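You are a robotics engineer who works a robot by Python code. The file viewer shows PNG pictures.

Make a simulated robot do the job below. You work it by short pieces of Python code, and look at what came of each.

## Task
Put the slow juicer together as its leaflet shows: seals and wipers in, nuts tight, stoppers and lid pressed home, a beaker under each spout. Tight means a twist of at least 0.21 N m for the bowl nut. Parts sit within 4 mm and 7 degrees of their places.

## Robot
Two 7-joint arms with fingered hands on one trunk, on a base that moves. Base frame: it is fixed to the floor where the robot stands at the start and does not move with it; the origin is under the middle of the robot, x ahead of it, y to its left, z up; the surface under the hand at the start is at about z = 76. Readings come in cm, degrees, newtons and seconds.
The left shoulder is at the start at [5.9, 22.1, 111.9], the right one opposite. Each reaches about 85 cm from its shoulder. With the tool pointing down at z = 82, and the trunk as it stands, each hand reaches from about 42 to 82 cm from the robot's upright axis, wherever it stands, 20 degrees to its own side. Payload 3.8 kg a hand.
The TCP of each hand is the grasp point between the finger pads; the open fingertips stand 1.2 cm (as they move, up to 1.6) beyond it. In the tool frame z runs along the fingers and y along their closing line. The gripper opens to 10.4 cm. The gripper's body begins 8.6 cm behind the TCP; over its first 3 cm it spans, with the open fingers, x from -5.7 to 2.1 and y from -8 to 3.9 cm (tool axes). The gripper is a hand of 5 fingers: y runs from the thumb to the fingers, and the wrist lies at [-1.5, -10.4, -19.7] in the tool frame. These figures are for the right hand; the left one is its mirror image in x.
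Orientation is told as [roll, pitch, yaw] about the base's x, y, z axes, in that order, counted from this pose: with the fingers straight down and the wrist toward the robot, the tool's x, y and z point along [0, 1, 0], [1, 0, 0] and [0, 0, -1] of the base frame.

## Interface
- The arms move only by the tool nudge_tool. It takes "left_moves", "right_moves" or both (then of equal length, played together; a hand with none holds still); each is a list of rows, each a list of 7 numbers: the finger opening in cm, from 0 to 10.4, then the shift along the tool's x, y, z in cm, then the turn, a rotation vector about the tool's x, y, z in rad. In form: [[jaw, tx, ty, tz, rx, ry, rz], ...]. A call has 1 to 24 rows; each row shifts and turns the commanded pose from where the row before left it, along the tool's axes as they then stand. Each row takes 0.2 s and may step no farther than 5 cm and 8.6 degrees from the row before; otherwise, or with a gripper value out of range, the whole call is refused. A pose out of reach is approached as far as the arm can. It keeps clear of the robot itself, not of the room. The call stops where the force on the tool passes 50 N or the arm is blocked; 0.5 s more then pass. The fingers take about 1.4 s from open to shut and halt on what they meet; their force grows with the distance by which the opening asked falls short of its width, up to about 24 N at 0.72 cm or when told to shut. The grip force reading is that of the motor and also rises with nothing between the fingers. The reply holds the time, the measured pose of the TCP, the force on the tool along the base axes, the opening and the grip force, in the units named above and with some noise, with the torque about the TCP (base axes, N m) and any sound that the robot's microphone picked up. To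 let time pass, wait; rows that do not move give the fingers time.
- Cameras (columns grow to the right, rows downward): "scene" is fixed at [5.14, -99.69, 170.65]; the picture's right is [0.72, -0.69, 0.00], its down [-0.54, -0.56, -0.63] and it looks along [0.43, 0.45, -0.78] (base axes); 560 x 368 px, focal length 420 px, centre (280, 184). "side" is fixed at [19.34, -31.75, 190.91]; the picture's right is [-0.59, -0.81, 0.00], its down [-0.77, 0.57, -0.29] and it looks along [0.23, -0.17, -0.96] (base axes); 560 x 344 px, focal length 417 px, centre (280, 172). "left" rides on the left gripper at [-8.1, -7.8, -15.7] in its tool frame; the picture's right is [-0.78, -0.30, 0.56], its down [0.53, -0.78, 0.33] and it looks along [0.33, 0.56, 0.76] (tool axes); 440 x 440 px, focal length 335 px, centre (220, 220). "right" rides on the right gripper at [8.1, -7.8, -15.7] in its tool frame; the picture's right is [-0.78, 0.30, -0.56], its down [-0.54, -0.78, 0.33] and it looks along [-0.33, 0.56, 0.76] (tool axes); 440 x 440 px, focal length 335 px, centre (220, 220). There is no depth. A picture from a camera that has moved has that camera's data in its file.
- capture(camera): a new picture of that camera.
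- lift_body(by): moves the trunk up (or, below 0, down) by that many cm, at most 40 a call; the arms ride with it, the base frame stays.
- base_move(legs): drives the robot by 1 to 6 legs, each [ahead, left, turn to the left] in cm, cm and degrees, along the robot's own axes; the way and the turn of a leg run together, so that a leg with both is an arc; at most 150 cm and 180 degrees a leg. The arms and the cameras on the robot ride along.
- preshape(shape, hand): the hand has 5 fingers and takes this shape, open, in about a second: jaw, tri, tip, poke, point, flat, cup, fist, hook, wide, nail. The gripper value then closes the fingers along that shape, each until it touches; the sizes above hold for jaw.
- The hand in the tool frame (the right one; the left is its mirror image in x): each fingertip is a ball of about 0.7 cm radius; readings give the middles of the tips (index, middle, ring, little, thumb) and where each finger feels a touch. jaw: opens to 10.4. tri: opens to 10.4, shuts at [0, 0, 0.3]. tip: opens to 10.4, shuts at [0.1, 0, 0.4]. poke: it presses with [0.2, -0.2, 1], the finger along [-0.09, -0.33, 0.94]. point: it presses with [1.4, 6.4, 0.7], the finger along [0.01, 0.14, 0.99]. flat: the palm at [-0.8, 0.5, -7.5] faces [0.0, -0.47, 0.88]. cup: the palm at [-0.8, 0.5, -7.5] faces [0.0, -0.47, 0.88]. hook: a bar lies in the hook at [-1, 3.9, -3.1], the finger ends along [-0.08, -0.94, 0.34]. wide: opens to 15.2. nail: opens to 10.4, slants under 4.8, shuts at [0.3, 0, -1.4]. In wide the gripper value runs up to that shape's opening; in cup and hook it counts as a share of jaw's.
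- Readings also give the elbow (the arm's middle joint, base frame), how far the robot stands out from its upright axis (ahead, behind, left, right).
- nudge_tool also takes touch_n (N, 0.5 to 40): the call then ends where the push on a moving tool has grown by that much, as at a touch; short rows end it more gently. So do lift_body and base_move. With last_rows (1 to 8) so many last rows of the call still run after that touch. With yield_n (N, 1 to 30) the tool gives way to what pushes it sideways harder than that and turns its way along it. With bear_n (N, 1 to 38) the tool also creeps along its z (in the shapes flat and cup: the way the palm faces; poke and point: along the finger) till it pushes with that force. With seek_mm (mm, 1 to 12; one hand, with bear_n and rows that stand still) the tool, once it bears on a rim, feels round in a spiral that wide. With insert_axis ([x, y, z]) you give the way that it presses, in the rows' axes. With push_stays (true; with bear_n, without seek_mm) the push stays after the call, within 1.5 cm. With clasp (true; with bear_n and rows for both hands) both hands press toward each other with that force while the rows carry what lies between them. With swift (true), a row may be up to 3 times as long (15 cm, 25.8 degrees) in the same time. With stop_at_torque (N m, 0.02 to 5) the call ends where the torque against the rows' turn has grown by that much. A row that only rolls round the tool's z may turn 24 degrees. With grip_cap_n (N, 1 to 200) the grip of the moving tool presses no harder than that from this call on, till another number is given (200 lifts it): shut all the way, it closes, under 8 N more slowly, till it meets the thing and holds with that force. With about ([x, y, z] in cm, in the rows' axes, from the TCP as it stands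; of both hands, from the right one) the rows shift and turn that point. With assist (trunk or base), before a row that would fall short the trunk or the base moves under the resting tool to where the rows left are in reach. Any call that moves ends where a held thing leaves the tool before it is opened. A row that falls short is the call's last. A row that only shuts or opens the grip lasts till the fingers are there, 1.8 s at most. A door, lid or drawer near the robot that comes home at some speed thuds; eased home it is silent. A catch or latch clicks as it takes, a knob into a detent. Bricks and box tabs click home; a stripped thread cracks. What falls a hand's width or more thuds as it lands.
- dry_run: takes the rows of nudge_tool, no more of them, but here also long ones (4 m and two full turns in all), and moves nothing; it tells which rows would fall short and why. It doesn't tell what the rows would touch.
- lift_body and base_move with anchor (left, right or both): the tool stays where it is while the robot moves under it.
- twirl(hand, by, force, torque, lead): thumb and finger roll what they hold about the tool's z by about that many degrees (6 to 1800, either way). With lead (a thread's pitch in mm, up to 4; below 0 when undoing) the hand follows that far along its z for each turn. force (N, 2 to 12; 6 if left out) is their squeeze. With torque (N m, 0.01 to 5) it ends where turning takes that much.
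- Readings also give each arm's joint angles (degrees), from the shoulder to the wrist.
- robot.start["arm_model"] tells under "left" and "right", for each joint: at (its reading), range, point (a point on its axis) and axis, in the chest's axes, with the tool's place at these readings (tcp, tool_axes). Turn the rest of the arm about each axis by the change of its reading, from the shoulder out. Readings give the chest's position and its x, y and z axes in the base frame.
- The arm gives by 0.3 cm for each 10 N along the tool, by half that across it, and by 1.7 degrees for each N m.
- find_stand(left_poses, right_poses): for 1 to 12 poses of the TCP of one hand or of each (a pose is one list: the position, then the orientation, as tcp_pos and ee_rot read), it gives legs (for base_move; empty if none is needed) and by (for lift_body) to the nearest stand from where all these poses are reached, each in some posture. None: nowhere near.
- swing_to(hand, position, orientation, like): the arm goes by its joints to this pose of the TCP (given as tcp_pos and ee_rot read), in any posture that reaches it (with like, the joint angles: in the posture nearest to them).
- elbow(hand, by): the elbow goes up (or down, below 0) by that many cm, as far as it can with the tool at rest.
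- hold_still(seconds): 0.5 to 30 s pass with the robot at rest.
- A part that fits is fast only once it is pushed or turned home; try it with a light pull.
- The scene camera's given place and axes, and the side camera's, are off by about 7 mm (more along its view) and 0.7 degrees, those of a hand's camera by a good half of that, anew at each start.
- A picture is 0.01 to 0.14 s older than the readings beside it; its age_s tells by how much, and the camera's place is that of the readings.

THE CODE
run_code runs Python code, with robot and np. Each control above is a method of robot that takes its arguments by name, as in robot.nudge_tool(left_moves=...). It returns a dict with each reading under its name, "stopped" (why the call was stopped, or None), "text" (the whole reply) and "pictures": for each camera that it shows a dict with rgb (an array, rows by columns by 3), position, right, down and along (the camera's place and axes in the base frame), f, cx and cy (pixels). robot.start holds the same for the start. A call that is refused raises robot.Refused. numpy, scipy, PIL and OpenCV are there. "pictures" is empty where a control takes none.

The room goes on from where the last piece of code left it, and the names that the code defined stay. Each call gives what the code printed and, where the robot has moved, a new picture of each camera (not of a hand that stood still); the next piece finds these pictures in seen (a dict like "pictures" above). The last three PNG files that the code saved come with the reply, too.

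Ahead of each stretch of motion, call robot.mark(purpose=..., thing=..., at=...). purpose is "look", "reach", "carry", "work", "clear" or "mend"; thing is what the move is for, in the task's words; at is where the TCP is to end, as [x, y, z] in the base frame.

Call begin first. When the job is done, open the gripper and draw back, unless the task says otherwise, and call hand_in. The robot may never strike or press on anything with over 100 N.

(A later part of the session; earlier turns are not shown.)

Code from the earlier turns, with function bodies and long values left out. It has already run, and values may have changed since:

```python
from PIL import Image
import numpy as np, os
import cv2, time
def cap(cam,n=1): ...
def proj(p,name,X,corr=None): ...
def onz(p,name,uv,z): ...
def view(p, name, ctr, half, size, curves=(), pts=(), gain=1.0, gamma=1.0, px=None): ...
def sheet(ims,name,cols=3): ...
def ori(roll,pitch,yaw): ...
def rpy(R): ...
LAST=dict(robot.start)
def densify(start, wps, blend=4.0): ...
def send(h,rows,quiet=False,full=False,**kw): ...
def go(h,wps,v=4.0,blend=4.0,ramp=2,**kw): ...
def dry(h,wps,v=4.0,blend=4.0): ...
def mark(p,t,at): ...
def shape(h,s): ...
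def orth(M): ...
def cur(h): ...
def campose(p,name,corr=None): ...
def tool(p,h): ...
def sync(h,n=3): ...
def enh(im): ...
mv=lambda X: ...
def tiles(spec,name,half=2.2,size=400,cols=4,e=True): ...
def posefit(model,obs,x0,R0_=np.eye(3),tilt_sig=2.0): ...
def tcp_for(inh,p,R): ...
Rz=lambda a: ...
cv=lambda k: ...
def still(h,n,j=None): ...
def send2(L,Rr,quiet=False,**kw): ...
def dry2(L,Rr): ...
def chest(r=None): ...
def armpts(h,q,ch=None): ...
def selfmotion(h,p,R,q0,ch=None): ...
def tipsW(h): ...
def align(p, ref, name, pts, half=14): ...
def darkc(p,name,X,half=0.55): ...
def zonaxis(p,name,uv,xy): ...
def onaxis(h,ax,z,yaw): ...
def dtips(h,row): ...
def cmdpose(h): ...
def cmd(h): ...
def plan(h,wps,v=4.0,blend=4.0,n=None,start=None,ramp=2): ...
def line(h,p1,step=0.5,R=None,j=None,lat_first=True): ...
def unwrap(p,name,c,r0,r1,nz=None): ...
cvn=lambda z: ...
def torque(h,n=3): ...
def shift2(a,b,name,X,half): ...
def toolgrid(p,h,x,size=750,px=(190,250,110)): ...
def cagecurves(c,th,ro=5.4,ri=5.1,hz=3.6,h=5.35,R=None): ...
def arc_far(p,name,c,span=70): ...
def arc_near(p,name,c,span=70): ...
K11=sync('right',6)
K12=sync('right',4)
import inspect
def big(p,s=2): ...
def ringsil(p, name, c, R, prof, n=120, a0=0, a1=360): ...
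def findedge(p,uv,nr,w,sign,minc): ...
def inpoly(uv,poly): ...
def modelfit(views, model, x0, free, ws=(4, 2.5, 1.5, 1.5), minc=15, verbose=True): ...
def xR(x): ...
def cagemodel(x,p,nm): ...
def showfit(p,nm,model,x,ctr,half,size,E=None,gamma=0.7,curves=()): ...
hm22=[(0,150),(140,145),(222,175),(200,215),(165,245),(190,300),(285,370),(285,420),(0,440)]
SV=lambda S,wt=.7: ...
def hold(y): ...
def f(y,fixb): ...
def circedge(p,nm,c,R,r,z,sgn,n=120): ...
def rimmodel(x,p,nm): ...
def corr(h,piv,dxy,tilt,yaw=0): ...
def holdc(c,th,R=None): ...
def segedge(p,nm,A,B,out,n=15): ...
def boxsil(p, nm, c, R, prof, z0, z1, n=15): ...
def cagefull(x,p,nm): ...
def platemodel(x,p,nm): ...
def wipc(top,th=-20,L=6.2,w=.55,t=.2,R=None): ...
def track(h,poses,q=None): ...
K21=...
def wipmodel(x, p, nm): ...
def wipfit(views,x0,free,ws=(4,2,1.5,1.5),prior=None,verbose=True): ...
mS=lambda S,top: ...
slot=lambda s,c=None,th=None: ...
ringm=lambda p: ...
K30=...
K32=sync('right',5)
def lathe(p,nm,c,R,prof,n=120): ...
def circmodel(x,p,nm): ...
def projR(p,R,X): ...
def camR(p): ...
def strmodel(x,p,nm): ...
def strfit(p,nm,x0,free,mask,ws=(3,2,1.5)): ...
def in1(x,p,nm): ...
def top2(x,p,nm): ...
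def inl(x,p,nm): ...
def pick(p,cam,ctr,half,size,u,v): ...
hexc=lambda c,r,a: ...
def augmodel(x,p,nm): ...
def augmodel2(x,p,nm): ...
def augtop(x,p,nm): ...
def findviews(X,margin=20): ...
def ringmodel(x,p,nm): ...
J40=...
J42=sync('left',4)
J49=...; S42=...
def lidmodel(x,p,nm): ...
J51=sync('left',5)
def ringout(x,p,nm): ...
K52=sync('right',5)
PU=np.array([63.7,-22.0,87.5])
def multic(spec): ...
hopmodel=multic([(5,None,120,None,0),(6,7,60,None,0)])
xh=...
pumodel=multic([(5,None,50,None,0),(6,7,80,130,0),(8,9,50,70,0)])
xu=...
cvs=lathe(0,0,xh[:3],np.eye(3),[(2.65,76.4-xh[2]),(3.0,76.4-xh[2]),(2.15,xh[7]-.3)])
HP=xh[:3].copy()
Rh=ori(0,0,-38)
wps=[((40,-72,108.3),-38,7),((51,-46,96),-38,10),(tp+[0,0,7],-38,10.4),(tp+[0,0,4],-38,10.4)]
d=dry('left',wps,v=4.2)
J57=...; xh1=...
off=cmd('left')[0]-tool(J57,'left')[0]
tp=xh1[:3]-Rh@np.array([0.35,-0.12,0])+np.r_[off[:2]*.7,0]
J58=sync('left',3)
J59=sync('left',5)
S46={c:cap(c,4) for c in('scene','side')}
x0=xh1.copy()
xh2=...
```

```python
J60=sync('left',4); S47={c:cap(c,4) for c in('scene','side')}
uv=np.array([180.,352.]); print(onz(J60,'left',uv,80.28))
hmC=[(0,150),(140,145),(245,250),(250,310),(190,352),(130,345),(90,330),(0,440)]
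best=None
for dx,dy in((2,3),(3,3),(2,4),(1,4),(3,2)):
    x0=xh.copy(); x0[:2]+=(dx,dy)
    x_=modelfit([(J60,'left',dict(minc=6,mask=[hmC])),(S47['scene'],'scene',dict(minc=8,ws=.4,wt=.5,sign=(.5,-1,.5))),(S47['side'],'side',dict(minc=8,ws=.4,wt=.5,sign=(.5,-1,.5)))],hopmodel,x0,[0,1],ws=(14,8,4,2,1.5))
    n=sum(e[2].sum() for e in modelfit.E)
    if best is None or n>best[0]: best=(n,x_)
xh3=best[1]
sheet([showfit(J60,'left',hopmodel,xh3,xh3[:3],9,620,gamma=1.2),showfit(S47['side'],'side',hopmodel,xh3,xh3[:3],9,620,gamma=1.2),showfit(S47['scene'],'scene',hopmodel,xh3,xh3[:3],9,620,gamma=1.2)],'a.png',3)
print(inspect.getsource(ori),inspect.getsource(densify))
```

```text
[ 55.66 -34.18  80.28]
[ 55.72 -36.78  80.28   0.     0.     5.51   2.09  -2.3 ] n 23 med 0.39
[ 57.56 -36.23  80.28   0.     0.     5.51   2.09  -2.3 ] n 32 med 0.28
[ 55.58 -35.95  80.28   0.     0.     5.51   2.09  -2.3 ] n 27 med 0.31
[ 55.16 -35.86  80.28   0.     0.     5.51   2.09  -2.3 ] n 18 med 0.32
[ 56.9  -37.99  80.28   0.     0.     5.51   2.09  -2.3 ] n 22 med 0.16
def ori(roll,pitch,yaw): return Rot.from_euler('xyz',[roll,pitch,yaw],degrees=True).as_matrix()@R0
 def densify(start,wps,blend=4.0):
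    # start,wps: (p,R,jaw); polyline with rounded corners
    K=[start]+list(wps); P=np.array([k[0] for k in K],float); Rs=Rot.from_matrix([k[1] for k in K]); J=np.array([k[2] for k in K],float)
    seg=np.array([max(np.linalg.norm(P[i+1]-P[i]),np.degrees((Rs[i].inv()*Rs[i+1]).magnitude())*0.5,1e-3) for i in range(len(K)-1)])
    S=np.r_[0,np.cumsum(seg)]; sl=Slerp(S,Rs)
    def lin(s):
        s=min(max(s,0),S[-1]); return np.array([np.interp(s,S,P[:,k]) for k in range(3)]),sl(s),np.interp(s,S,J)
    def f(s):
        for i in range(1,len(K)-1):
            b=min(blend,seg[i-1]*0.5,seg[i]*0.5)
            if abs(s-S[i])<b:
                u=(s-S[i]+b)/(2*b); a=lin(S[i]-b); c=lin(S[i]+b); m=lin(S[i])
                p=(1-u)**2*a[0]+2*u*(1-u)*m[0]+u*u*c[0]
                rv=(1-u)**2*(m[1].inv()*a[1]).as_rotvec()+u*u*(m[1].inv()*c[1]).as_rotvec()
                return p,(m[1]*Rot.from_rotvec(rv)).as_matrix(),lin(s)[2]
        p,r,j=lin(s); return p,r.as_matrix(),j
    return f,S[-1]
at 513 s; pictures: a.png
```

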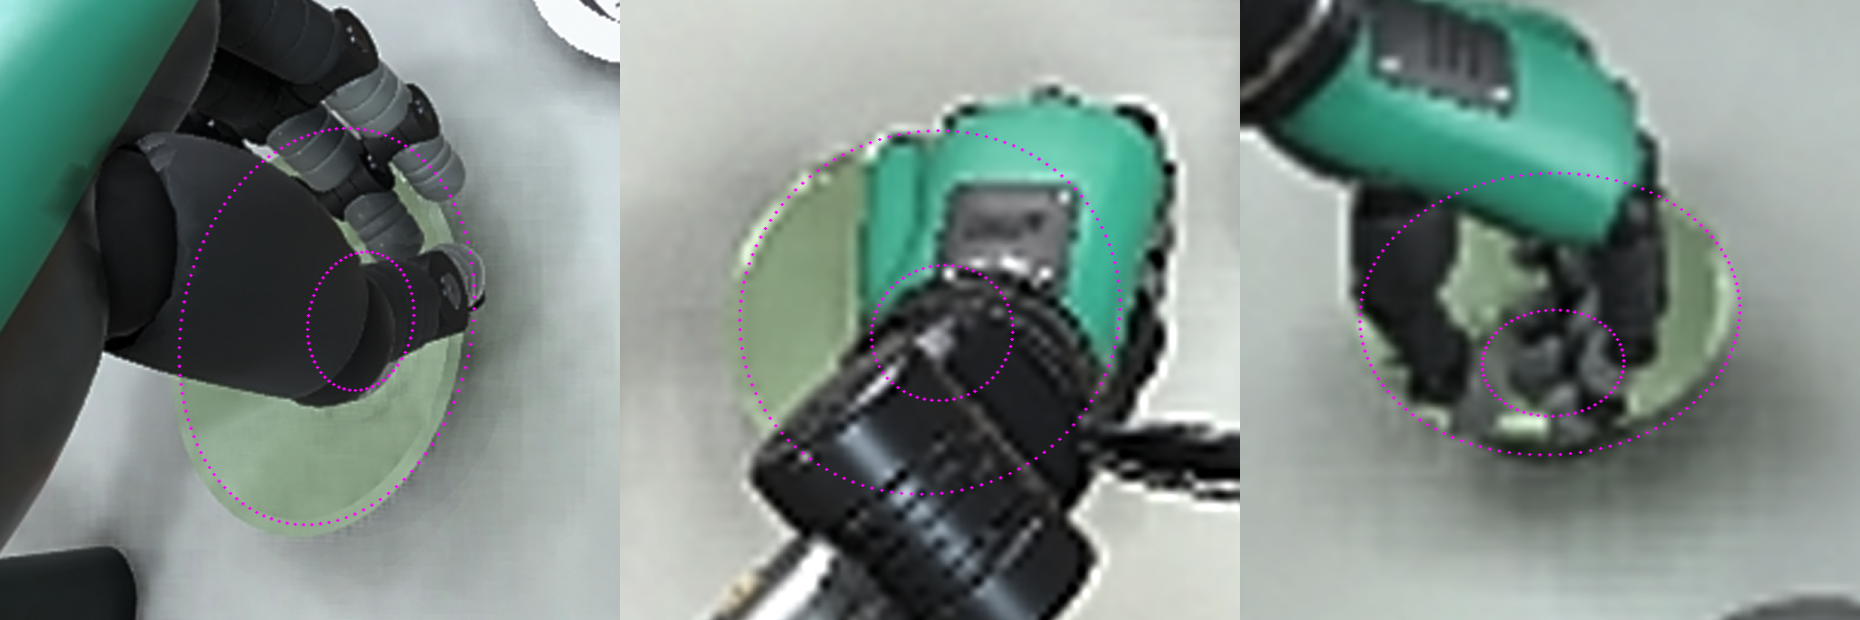

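```python
x0=xh.copy(); x0[:2]=(57.6,-35.85)
xh3=modelfit([(J60,'left',dict(minc=4,mask=[hmC])),(S47['scene'],'scene',dict(minc=5,ws=.5,wt=.5)),(S47['side'],'side',dict(minc=5,ws=.5,wt=.5))],hopmodel,x0,[0,1],ws=(4,2,1.5))
def hopgrip(c,phi,s=1.25):
    R=ori(0,-47.7,phi); u=np.array([np.cos(np.radians(phi)),np.sin(np.radians(phi)),0])
    pin=np.array(c)-u*5.33+R[:,2]*s; return pin-R[:,2]*0.33,R
pG,RG_=hopgrip(xh3[:3],-38); print(pG,np.round(RG_,2))
for phi in(-45,-60,-75):
    pP,RP_=hopgrip((36.04,-79.39,108.5),phi)
    wps=[((51,-34,85),ori(0,-25,-38),3),(pG-RG_[:,2]*3.5,RG_,2.2),(pG,RG_,2.2),(pG+[0,0,12],RG_,0),((48,-52,108),ori(0,-47.7,(phi-38)/2),0),(pP+[0,0,3],RP_,0),(pP,RP_,0)]
    rows=plan('left',wps,n=24); poses=plan.poses
    d=robot.dry_run(left_moves=rows); print(phi,d['text'].split('\n')[0])
    for p,q,e,pt in track('left',poses)[5::6]: print('   ',np.round(p,1),np.round(q),round(e,2),np.round(pt[3],1),np.round(pt[5],1))
```

```text
[ 57.67 -35.81  80.28   0.     0.     5.51   2.09  -2.3 ] n 235 med 0.13
[ 54.01 -32.95  79.66] [[ 0.62  0.53  0.58]
 [ 0.79 -0.41 -0.46]
 [ 0.    0.74 -0.67]]
-45 left hand would fall short: row 12, 13, 14, 15, 16, 17, 18, 19, 20, 21, 22, 23, 24 (row 12: joint 4 at its end (1 is at the shoulder); short by 4.4 cm and 1.0 degrees; another posture of the arm reaches the last pose; with assist the robot looks for a place from which the rows are in reach)
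    [ 51.8 -31.9  82.6] [ 40.  98. -83. 132. -72. -44. 142.] 0.0 [ 26.9   3.9 112.9] [ 36.  -17.7  89.7]
    [ 51.9 -39.7  97.4] [ 63.  99. -78. 141. -46. -30. 126.] 2.85 [ 26.1   4.2 113.3] [ 39.4 -23.5 101.5]
    [ 42.7 -60.5 109. ] [ 93.  41. -77. 141.  11. -83.  79.] 0.97 [ 43.7 -17.2 109.5] [ 28.1 -45.7 115.1]
    [ 32.8 -76.1 107.9] [ 85.   2. -79. 118.  -5. -94.  74.] 0.0 [ 40.  -36.4 104.7] [ 18.5 -59.8 113.4]
-60 left hand would fall short: row 12, 13, 14, 15, 16, 17, 18, 19, 20, 21, 22, 23, 24 (row 12: joint 4 at its end (1 is at the shoulder); short by 3.1 cm and 1.0 degrees; another posture of the arm reaches the last pose; with assist the robot looks for a place from which the rows are in reach)
    [ 51.8 -31.9  82.6] [ 41.  98. -83. 132. -71. -44. 142.] 0.0 [ 26.8   3.9 113. ] [ 36.1 -17.8  90. ]
    [ 52.  -39.3  97.1] [ 64. 101. -80. 141. -50. -28. 130.] 2.17 [ 25.4   4.5 113.7] [ 39.4 -22.7 101.5]
    [ 43.2 -59.8 109. ] [ 84.  51. -67. 141.  17. -63.  70.] 1.33 [ 41.9 -12.1 107.1] [ 32.4 -42.6 115.2]
    [ 33.7 -75.4 107.9] [ 79.  14. -73. 124.   2. -73.  67.] 0.0 [ 41.8 -30.3 102.5] [ 24.2 -55.9 113.4]
-75 left hand would fall short: row 12, 13, 14, 15, 16, 17, 18, 19, 20, 21, 22, 23, 24 (row 12: joint 4 at its end (1 is at the shoulder); short by 1.2 cm and 1.0 degrees; another posture of the arm reaches the last pose; with assist the robot looks for a place from which the rows are in reach)
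    [ 51.7 -32.   82.7] [ 41.  98. -83. 132. -70. -43. 141.] 0.0 [ 26.8   4.  113. ] [ 36.1 -17.8  90.2]
    [ 52.1 -38.9  96.8] [ 66. 102. -81. 141. -53. -26. 133.] 1.55 [ 24.8   4.7 114. ] [ 39.4 -22.1 101.5]
    [ 43.8 -59.3 108.9] [ 75.  59. -59. 141.  24. -45.  62.] 0.27 [ 39.6  -8.  105.9] [ 35.4 -39.5 114.6]
    [ 34.8 -74.9 107.9] [ 74.  23. -66. 124.  16. -51.  53.] 0.0 [ 42.1 -25.4 100.8] [ 30.7 -53.6 113.4]
at 513 s; pictures: scene, side
```

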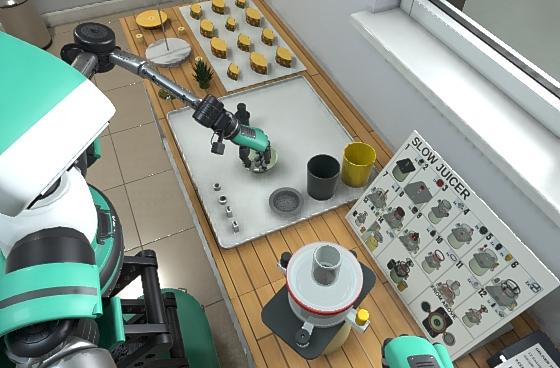

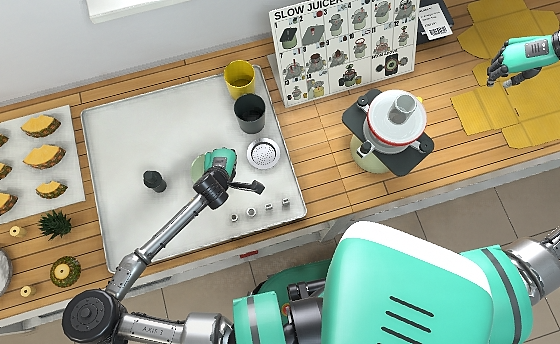

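```python
for ph0,ph1 in((-50,-60),(-60,-60),(-60,-70)):
    pG,RG_=hopgrip(xh3[:3],ph0); pP,RP_=hopgrip((36.04,-79.39,108.5),ph1)
    wps=[((52,-33.5,85),ori(0,-25,(ph0-38)/2),3),(pG-RG_[:,2]*3.5,RG_,2.2),(pG,RG_,2.2),(pG+[2,-1,10],RG_,0),((56,-52,106),ori(0,-47.7,(ph0+ph1)/2),0),((44,-69,111),RP_,0),(pP+[0,0,3],RP_,0),(pP,RP_,0)]
    rows=plan('left',wps,n=24); poses=plan.poses
    d=robot.dry_run(left_moves=rows); print(ph0,ph1,d['text'].split('\n')[0])
    plan('left',wps,n=60)
    for p,q,e,pt in track('left',plan.poses)[5::6]: print('   ',np.round(p,1),np.round(q),round(e,2),np.round(pt[3],1),np.round(pt[5],1))
```

```text
-50 -60 every row is in reach
    [ 52.4 -35.8  84.4] [ 47.  95. -63. 135.  25. -29.  63.] 0.0 [ 28.2   3.3 112.4] [ 41.8 -24.2 100.4]
    [ 52.5 -31.9  83.5] [ 56. 102. -90. 130. -81. -24. 154.] 0.0 [ 25.    4.6 113.9] [ 39.9 -16.1  93.1]
    [ 54.9 -32.3  80.8] [ -8.  93. -34. 116. -99. -42. 169.] 0.0 [ 29.2   2.8 111. ] [ 42.1 -14.8  86.4]
    [ 56.5 -34.5  90.3] [ 24. 103. -52. 126. -89. -33. 169.] 0.05 [ 27.7   3.2 116.3] [ 43.8 -16.9  95.8]
    [ 56.4 -42.   97.2] [ 65.  94. -74. 132. -49. -16. 130.] 0.0 [ 28.2   3.3 111.9] [ 44.3 -23.9 102.8]
    [ 56.  -49.8 104. ] [ 61.  78. -54. 132.  16. -23.  68.] 0.0 [ 33.5  -0.4 108. ] [ 44.7 -31.3 109.6]
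    [ 51.9 -57.9 107.7] [ 65.  58. -50. 132.  24. -41.  54.] 0.0 [ 38.6  -7.7 103.4] [ 41.2 -39.  113.3]
    [ 46.  -66.1 110.1] [ 70.  37. -54. 129.  19. -56.  52.] 0.0 [ 41.9 -17.8 101.1] [ 36.2 -46.8 115.7]
    [ 38.3 -72.5 110.9] [ 78.  21. -64. 126.  10. -69.  60.] 0.0 [ 42.6 -26.6 102.6] [ 28.8 -53.1 116.5]
    [ 33.7 -75.4 107.9] [ 78.  14. -72. 124.   1. -73.  65.] 0.0 [ 41.6 -30.4 101.9] [ 24.2 -55.9 113.4]
-60 -60 left hand would fall short: row 18, 19, 20, 21, 22, 23, 24 (row 18: joint 3, 5 at its end (1 is at the shoulder); short by 1.3 cm and 1.0 degrees; another posture of the arm reaches the last pose; with assist the robot looks for a place from which the rows are in reach)
    [ 52.4 -36.   84.4] [ 48.  94. -62. 134.  32. -26.  55.] 0.0 [ 28.3   3.3 112.3] [ 42.7 -23.9 100.5]
    [ 52.9 -31.8  83.7] [ 118.  110. -139.  126.    5.    7.   58.] 0.0 [ 20.3   5.6 107.1] [ 42.5 -14.8  93.9]
    [ 55.3 -31.5  80.4] [ 27.  90. -65. 107.  55.  41.  12.] 0.0 [ 28.8   2.9 109.8] [ 45.8 -12.1  85.9]
    [ 57.1 -33.6  89.6] [ 26. 100. -52. 117.  59.  33.  18.] 0.0 [ 27.9   3.3 115. ] [ 47.6 -14.1  95.1]
    [ 56.8 -41.1  96.7] [ 37.  95. -47. 126.  74.  14.   7.] 0.0 [ 28.5   3.1 113.2] [ 47.3 -21.6 102.3]
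    [ 56.2 -49.1 103.6] [ 135.   80. -131.  128.  160.   11.  -69.] 0.0 [ 33.3  -0.1 114.4] [ 46.7 -29.7 109.1]
    [ 52.2 -57.4 107.6] [ 152.   54. -144.  130.  161.   29.  -48.] 0.23 [ 36.5  -7.9 125.1] [ 42.9 -37.8 112.9]
    [ 46.3 -65.8 110.1] [ 158.   28. -144.  128.  161.   40.  -26.] 2.02 [ 34.7 -18.4 133. ] [ 38.9 -45.2 114.4]
    [ 38.4 -72.4 110.9] [ 167.    5. -144.  124.  161.   44.   -3.] 4.43 [ 27.7 -27.8 137.8] [ 34.6 -50.9 115.4]
    [ 33.7 -75.4 107.9] [ 167.   -5. -142.  123.  161.   48.    4.] 6.01 [ 25.4 -32.4 137.5] [ 32.1 -53.4 113.1]
-60 -70 every row is in reach
    [ 52.4 -36.   84.4] [ 48.  94. -62. 134.  32. -26.  55.] 0.0 [ 28.3   3.2 112.3] [ 42.7 -24.  100.5]
    [ 52.9 -31.8  83.7] [ 119.  110. -139.  126.    2.    6.   62.] 0.0 [ 20.2   5.6 107.1] [ 42.4 -14.9  94. ]
    [ 55.2 -31.5  80.4] [ 27.  91. -65. 107.  55.  41.  12.] 0.0 [ 28.8   3.  109.9] [ 45.7 -12.   85.9]
    [ 57.1 -33.5  89.3] [ 25. 100. -52. 116.  59.  34.  18.] 0.0 [ 27.9   3.3 114.9] [ 47.7 -13.9  94.9]
    [ 56.8 -40.8  96.5] [ 33.  95. -44. 124.  61.  15.  20.] 0.0 [ 28.6   3.1 113.3] [ 48. -21. 102.]
    [ 56.2 -48.8 103.2] [ 63.  81. -57. 126.  56.  -6.  27.] 0.0 [ 32.6   0.4 109. ] [ 48.2 -28.7 108.8]
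    [ 52.5 -57.  107.5] [ 63.  63. -48. 127.  47. -26.  34.] 0.0 [ 37.6  -5.7 104.2] [ 45.2 -36.5 113. ]
    [ 46.6 -65.3 109.9] [ 67.  42. -49. 126.  35. -43.  38.] 0.0 [ 41.1 -15.1 100.8] [ 40.2 -44.6 115.5]
    [ 39.1 -72.1 110.9] [ 73.  26. -57. 125.  22. -55.  48.] 0.0 [ 42.2 -23.8 100.8] [ 33.1 -51.3 116.5]
    [ 34.4 -75.  107.9] [ 74.  20. -67. 125.  10. -58.  57.] 0.0 [ 41.7 -27.  100.4] [ 28.5 -54.2 113.4]
at 513 s; pictures: scene, side
```

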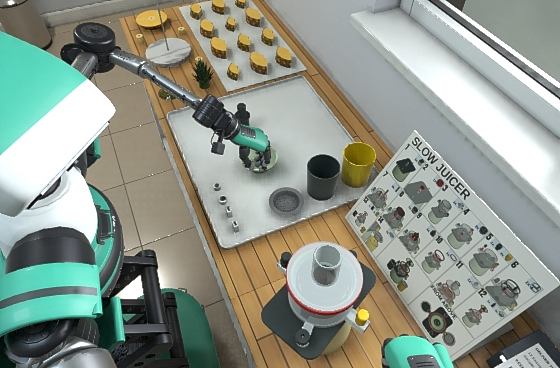

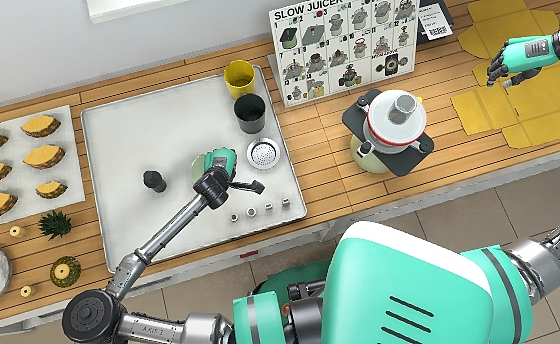

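```python
for ph0,ph1 in((-28,-58),(-36,-58)):
    pG,RG_=hopgrip(xh3[:3],ph0); pP,RP_=hopgrip((36.04,-79.39,108.5),ph1)
    wps=[((51.5,-35,85),ori(0,-25,(ph0-38)/2),3),(pG-RG_[:,2]*3.5,RG_,2.2),(pG,RG_,2.2),(pG+[0.5,-0.3,4],RG_,0),((61,-44,97),ori(0,-47.7,ph0-4),0),((56,-61,108),ori(0,-47.7,-48),0),((43,-72,111),RP_,0),(pP+[0,0,3],RP_,0),(pP,RP_,0)]
    rows=plan('left',wps,n=24); poses=plan.poses
    d=robot.dry_run(left_moves=rows); print(ph0,ph1,d['text'].split('\n')[0])
    plan('left',wps,n=60)
    for p,q,e,pt in track('left',plan.poses)[5::6]: print('   ',np.round(p,1),np.round(q),round(e,2),np.round(pt[3],1),np.round(pt[5],1))
```

```text
-28 -58 every row is in reach
    [ 52.  -36.7  84.4] [ 46.  91. -62. 139.  17. -41.  73.] 0.0 [ 29.2   2.7 110.9] [ 39.9 -26.6 100.3]
    [ 51.4 -33.6  83.4] [ 33.  96. -71. 139. -46. -49. 121.] 0.0 [ 27.9   3.5 112.3] [ 34.6 -22.1  92.7]
    [ 53.8 -33.8  81.4] [ 10.  86. -53. 129. -62. -56. 129.] 0.0 [ 28.6   2.7 107.2] [ 35.4 -22.3  86.9]
    [ 57.2 -38.5  89.7] [ 12.  85. -36. 135. -40. -47. 112.] 0.0 [ 29.2   2.4 107.6] [ 39.2 -26.5  95.3]
    [ 60.4 -44.7  97.2] [ 21.  65. -24. 132.  -7. -42.  71.] 0.0 [30.5 -1.5 99.1] [ 43.1 -31.7 102.7]
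    [ 58.3 -53.1 102.9] [ 41.  51. -33. 130.   8. -49.  52.] 0.0 [35.2 -8.2 96.4] [ 42.9 -37.9 108.4]
    [ 55.1 -61.4 107.9] [ 58.  39. -42. 124.  15. -55.  45.] 0.0 [ 39.5 -15.6  97.4] [ 41.8 -44.3 113.5]
    [ 47.5 -68.2 110. ] [ 68.  29. -53. 124.  13. -61.  50.] 0.0 [ 41.4 -21.6  99.1] [ 36.2 -49.7 115.5]
    [ 38.7 -73.6 110.9] [ 79.  18. -65. 124.   8. -70.  60.] 0.0 [ 42.4 -28.  102.6] [ 28.6 -54.4 116.5]
    [ 33.6 -75.4 107.9] [ 79.  12. -73. 124.   0. -76.  66.] 0.0 [ 41.4 -31.2 102. ] [ 23.4 -56.3 113.4]
-36 -58 every row is in reach
    [ 52.  -36.6  84.5] [ 46.  92. -62. 138.  18. -37.  71.] 0.0 [ 28.9   2.9 111.4] [ 40.4 -25.9 100.2]
    [ 51.7 -33.   83.3] [ 40.  99. -78. 136. -56. -40. 130.] 0.0 [ 26.9   3.9 113.4] [ 36.2 -19.7  92.4]
    [ 54.2 -33.2  81.8] [ 18.  91. -61. 126. -72. -49. 141.] 0.0 [ 28.6   3.  109.8] [ 37.6 -19.3  87.3]
    [ 57.5 -38.4  89.9] [ 29.  91. -53. 132. -50. -37. 126.] 0.0 [ 29.2   2.8 110.5] [ 41.4 -23.9  95.5]
    [ 60.4 -44.8  97.3] [ 28.  75. -32. 129.  -9. -30.  82.] 0.0 [ 31.2   0.3 104. ] [ 44.9 -29.6 102.8]
    [ 58.3 -53.2 102.9] [ 46.  57. -38. 129.  11. -42.  56.] 0.0 [35.8 -6.5 99.2] [ 43.9 -37.  108.5]
    [ 55.  -61.5 107.9] [ 61.  41. -45. 124.  15. -54.  48.] 0.0 [ 39.9 -15.   98.5] [ 41.9 -44.2 113.5]
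    [ 47.4 -68.2 110. ] [ 69.  29. -54. 124.  13. -61.  51.] 0.0 [ 41.6 -21.5  99.6] [ 36.1 -49.8 115.5]
    [ 38.7 -73.6 110.9] [ 79.  18. -65. 124.   8. -70.  61.] 0.0 [ 42.5 -27.9 102.8] [ 28.5 -54.4 116.5]
    [ 33.6 -75.4 107.9] [ 79.  12. -73. 124.   0. -76.  67.] 0.0 [ 41.4 -31.2 102. ] [ 23.4 -56.3 113.4]
at 513 s; pictures: scene, side
```

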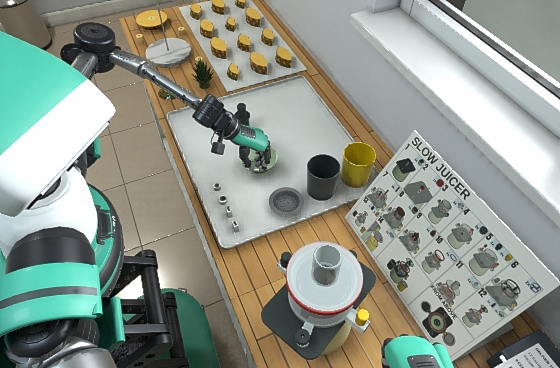

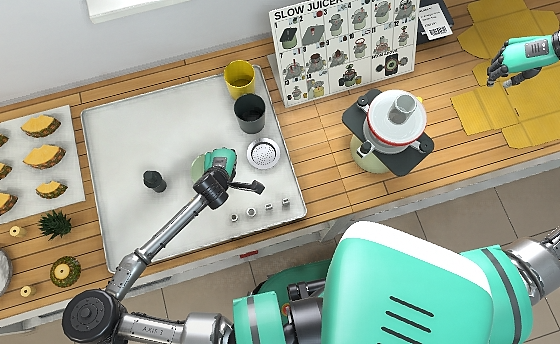

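```python
pG,RG_=hopgrip(xh3[:3],-34)
mark('mend','hopper',pG)
shape('left','tri')
wps=[((52,-36.5,84.6),ori(0,-20,-36),3.5),(pG-RG_[:,2]*4.5,RG_,2.3),(pG-RG_[:,2]*2.9,RG_,2.3)]
d=dry('left',wps,v=3.2)
if 'every row' in d['text']:
    r=go('left',wps,v=3.2,blend=1.5,full=True)
    J61=sync('left',5); S48={c:cap(c,4) for c in('scene','side')}
    hmP=[(0,150),(140,145),(235,225),(240,250),(212,265),(165,245),(205,305),(250,300),(250,335),(185,372),(0,440)]
    xh4=modelfit([(J61,'left',dict(minc=5,mask=[hmP])),(S48['scene'],'scene',dict(minc=5,ws=.5,wt=.5)),(S48['side'],'side',dict(minc=5,ws=.5,wt=.5))],hopmodel,xh3,[0,1],ws=(4,2,1.5))
    print(cmd('left')[0]-tool(J61,'left')[0])
    sheet([showfit(J61,'left',hopmodel,xh4,xh4[:3],8,800,gamma=1.1),showfit(S48['scene'],'scene',hopmodel,xh4,xh4[:3]-[4,-3,0],12,800,gamma=1)],'a.png',2)
```

```text
tri 9.92 [[-0.93, 5.67, 0.35], [1.02, 5.47, 0.56], [2.39, -0.85, -5.18], [3.58, -0.93, -5.58], [-0.03, -5.77, 0.2]]
11 rows: every row is in reach
t 516.5 stopped: None
  left pos [51.98, -32.08, 81.55] rot [0.0, -47.5, -34.0] F [0.1, -1.1, -0.1] T [-0.04, 0.03, 0.01] open 2.4 grip 0.1
   q [79.2, 93.2, -125.0, 129.3, -73.4, -51.5, 139.5] elbow [27.4, 3.69, 109.98]
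   tips [[-0.82, 1.87, 0.41], [0.86, 1.94, 0.43], [2.48, -0.7, -5.45], [3.58, -0.8, -6.1], [0.03, -2.02, 0.3]]
   | left joints allow a turn about the tool's z of: [60.0, -80.0]
[ 57.77 -35.76  80.28   0.     0.     5.51   2.09  -2.3 ] n 369 med 0.1
[0.08 0.02 0.11]
at 516 s; pictures: scene, left, side, a.png
```

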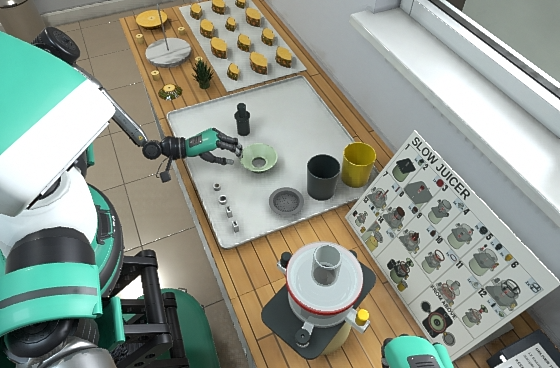

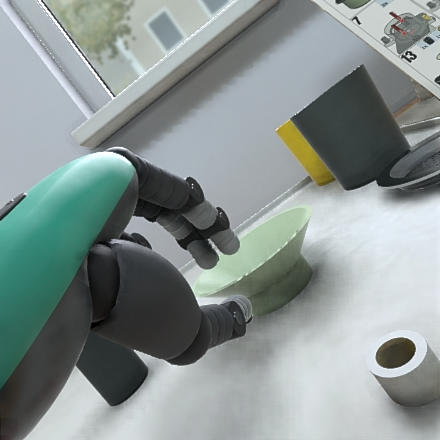

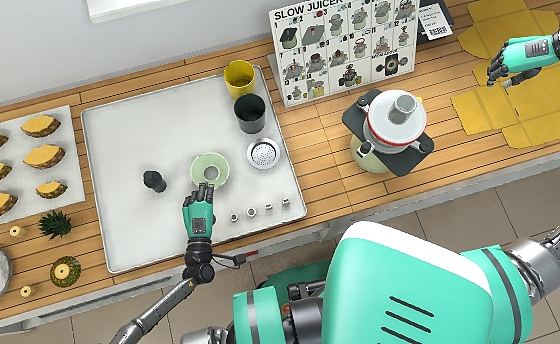

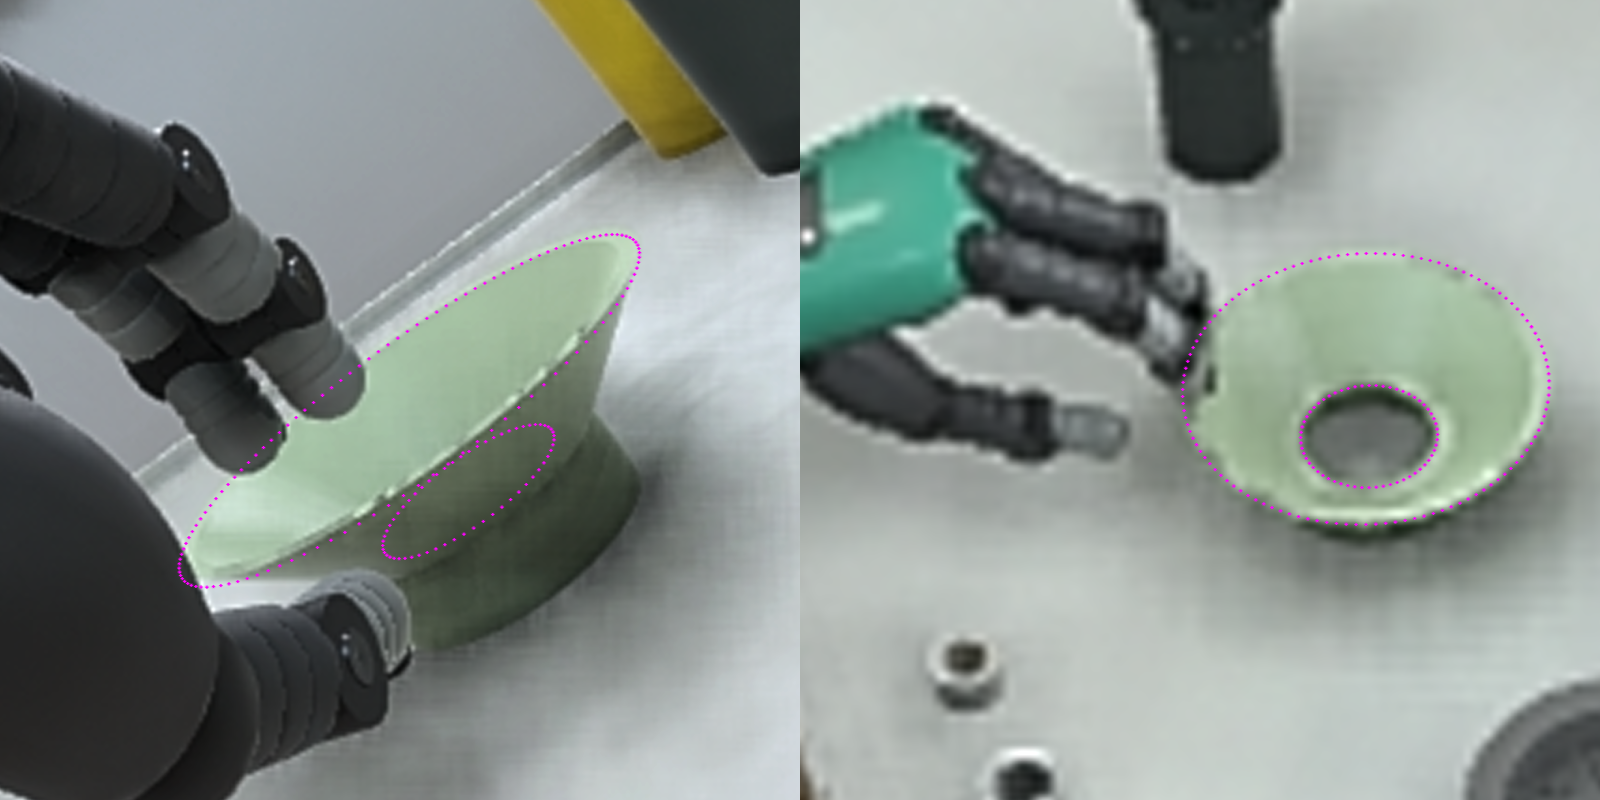

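```python
import time
S49={'scene':cap('scene',2),'side':cap('side',2)}; J62=cap('left',2)
Image.fromarray(cv2.resize(S49['scene']['rgb'],None,fx=2,fy=2,interpolation=cv2.INTER_CUBIC)).save('a.png')
Image.fromarray(cv2.resize(S49['side']['rgb'],None,fx=2,fy=2,interpolation=cv2.INTER_CUBIC)).save('b.png')
Image.fromarray(cv2.resize(J62['rgb'],None,fx=2,fy=2,interpolation=cv2.INTER_CUBIC)).save('c.png')
```

```text
at 516 s; pictures: a.png, b.png, c.png
```

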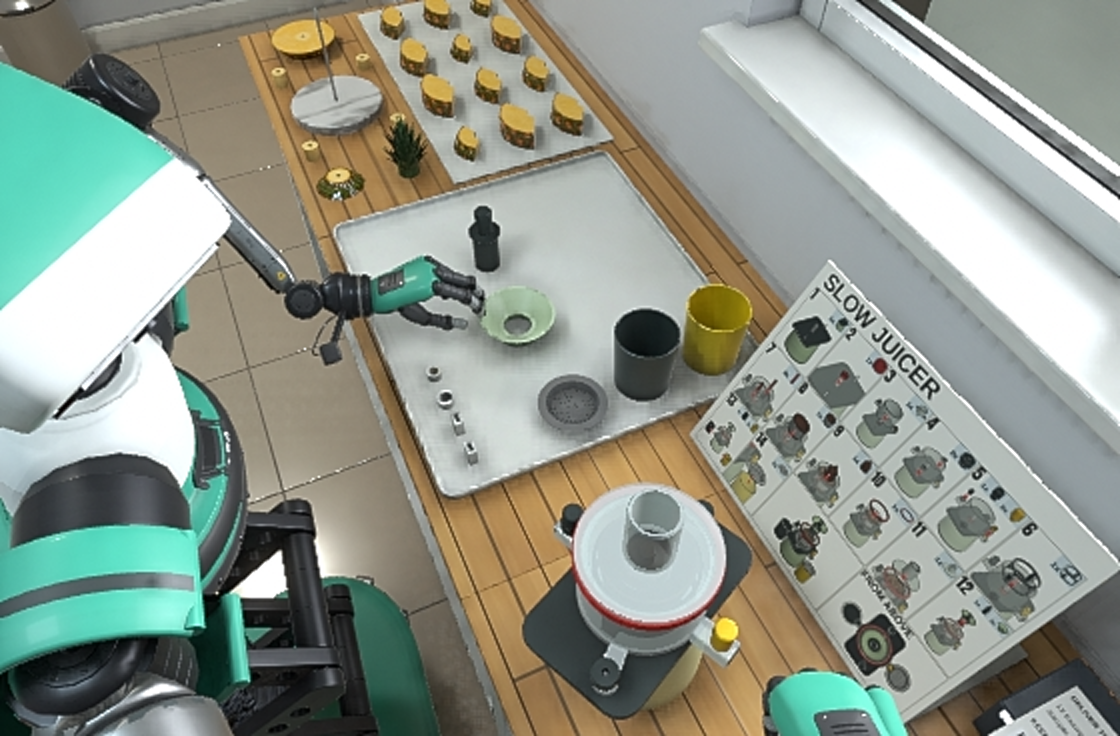

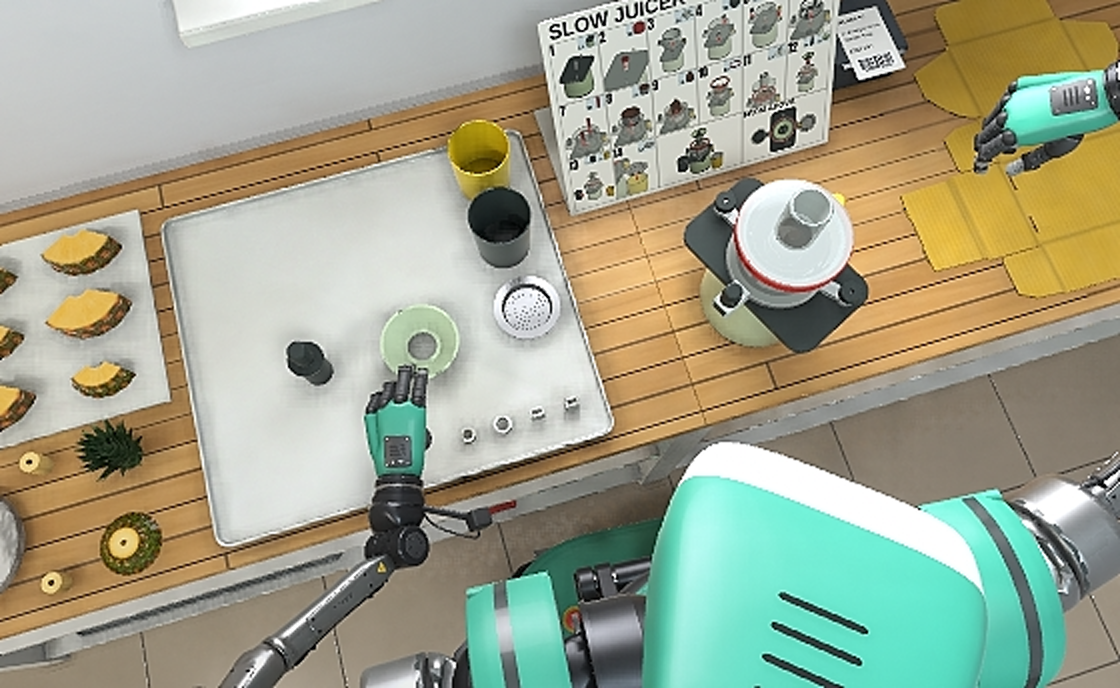

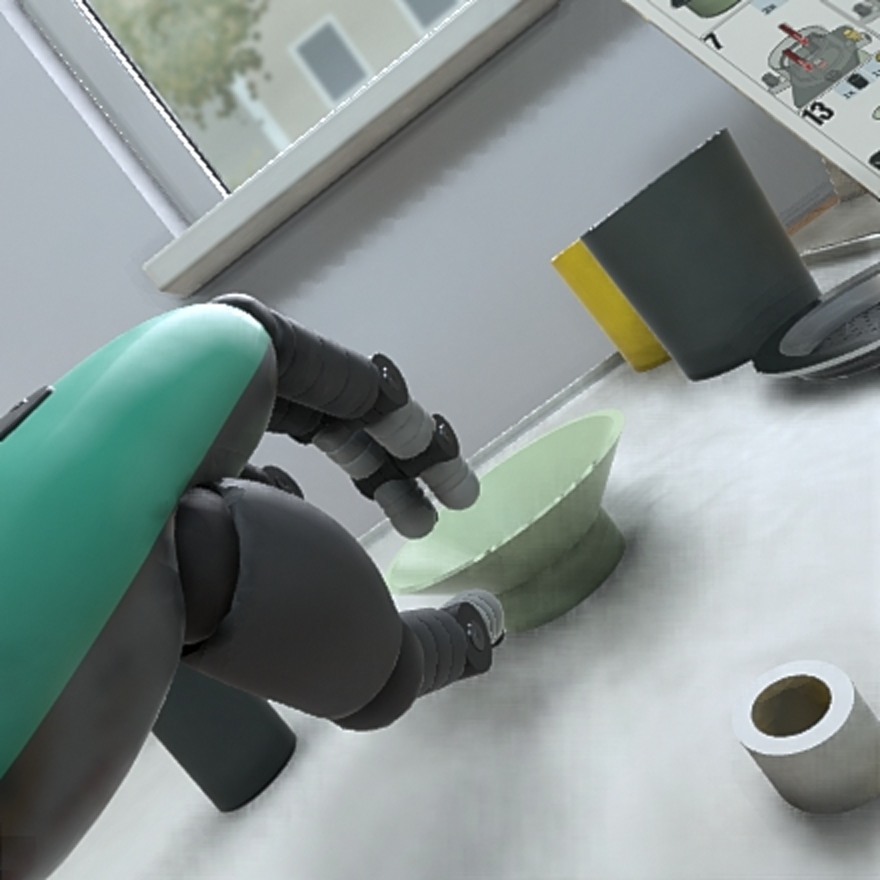

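```python
pG,RG_=hopgrip(xh4[:3],-34)
pt,Rt=cur('left'); pc,Rc_=cmd('left')
print(pG, pt, pc, rpy(Rc_), Rt.T@(pG-pt))
print(LAST['left_fingertips'])
for t in LAST['left_fingertips']:
    w=pG+RG_@np.array(t); print(np.round(w,2), 'r',np.round(np.linalg.norm(w[:2]-xh4[:2]),2),'dz',np.round(w[2]-xh4[2],2))
print(xh4)
J62['dp']=J61.get('dp',np.zeros(3))
ims=[showfit(J62,'left',hopmodel,xh4,xh4[:3]-[0,0,1.5],7,900)]
ims.append(view(J62,'left',xh4[:3]-[0,0,1.5],7,900,gamma=0.7))
sheet(ims,'a.png',2)
```

```text
[ 53.92 -33.16  79.66] [ 51.94 -32.04  81.53] [ 52.02 -32.02  81.63] [ -0.02 -47.7  -33.98] [0.18 0.15 2.93]
[[-0.82, 1.87, 0.41], [0.86, 1.94, 0.43], [2.48, -0.7, -5.45], [3.58, -0.8, -6.1], [0.03, -2.02, 0.3]]
[ 54.75 -34.72  80.77] r 3.19 dz 0.49
[ 55.74 -33.36  80.8 ] r 3.15 dz 0.53
[ 51.57 -28.59  82.81] r 9.48 dz 2.53
[ 51.73 -27.37  83.17] r 10.34 dz 2.89
[ 52.99 -32.5   77.96] r 5.79 dz -2.32
[ 57.77 -35.76  80.28   0.     0.     5.51   2.09  -2.3 ]
at 516 s; pictures: a.png
```

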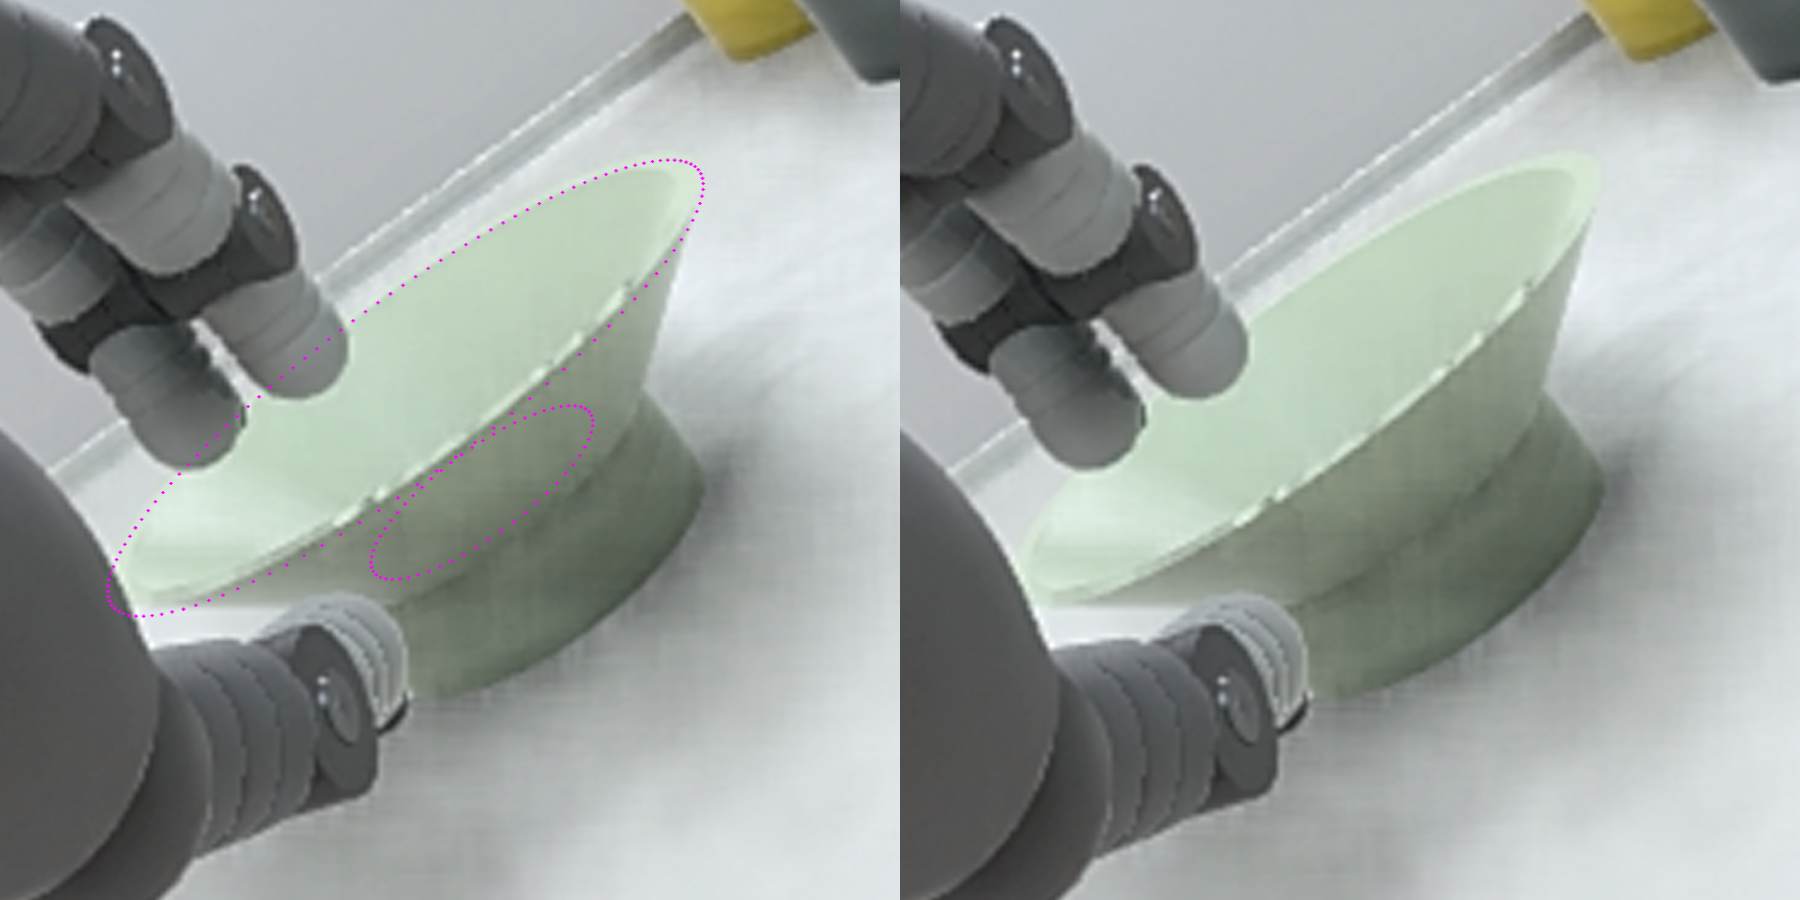

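```python
pG,RG_=hopgrip(xh4[:3]+[-0.03,0,0.08],-34)
off=np.array([0.08,0.02,0.11])
mark('mend','hopper',pG)
r=go('left',[(pG+off*0.6,RG_,2.3)],v=1.0,touch_n=4)
if not r['stopped']:
    r=send('left',[[0,0,0,0,0,0,0]]+still('left',1,0),grip_cap_n=12,full=True)
    J63=sync('left',2)
    sheet([view(J63,'left',xh4[:3]-[0,0,1.5],7,900,gamma=0.7),showfit(J63,'left',hopmodel,xh4,xh4[:3]-[0,0,1.5],7,900)],'a.png',2)
```

```text
t 518.1 stopped: None
  left pos [53.98, -33.21, 79.79] rot [0.0, -47.5, -34.0] F [-0.9, 0.0, -0.1] T [-0.02, -0.01, -0.02] open 2.49 grip 0.0
   q [78.8, 87.0, -124.3, 124.1, -70.9, -53.4, 140.2] elbow [29.96, 2.45, 108.47]
   | left joints allow a turn about the tool's z of: [60.0, -80.0]
t 520.0 stopped: None
  left pos [54.0, -33.22, 79.79] rot [0.1, -47.6, -34.2] F [0.3, -0.5, 1.8] T [-0.05, -0.02, -0.03] open 0.0 grip 11.9
   q [78.8, 86.9, -124.3, 124.0, -70.9, -53.5, 140.2] elbow [30.03, 1.93, 109.04]
   tips [[-0.89, 0.34, 0.35], [0.9, 0.53, 0.32], [2.53, -0.67, -5.96], [3.58, -0.71, -6.49], [0.0, -0.8, 0.32]]
   | left_mean force: [-0.07, 0.09, 0.63]
   | left_touch: [[-0.98, -0.19, 0.41], [1.08, 0.14, 0.36], -, -, [-0.01, -0.34, 0.3]]
   | right_mean force: [0.05, 0.17, -0.11]
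   | left joints allow a turn about the tool's z of: [60.0, -80.0]
at 520 s; pictures: scene, left, side, a.png
```

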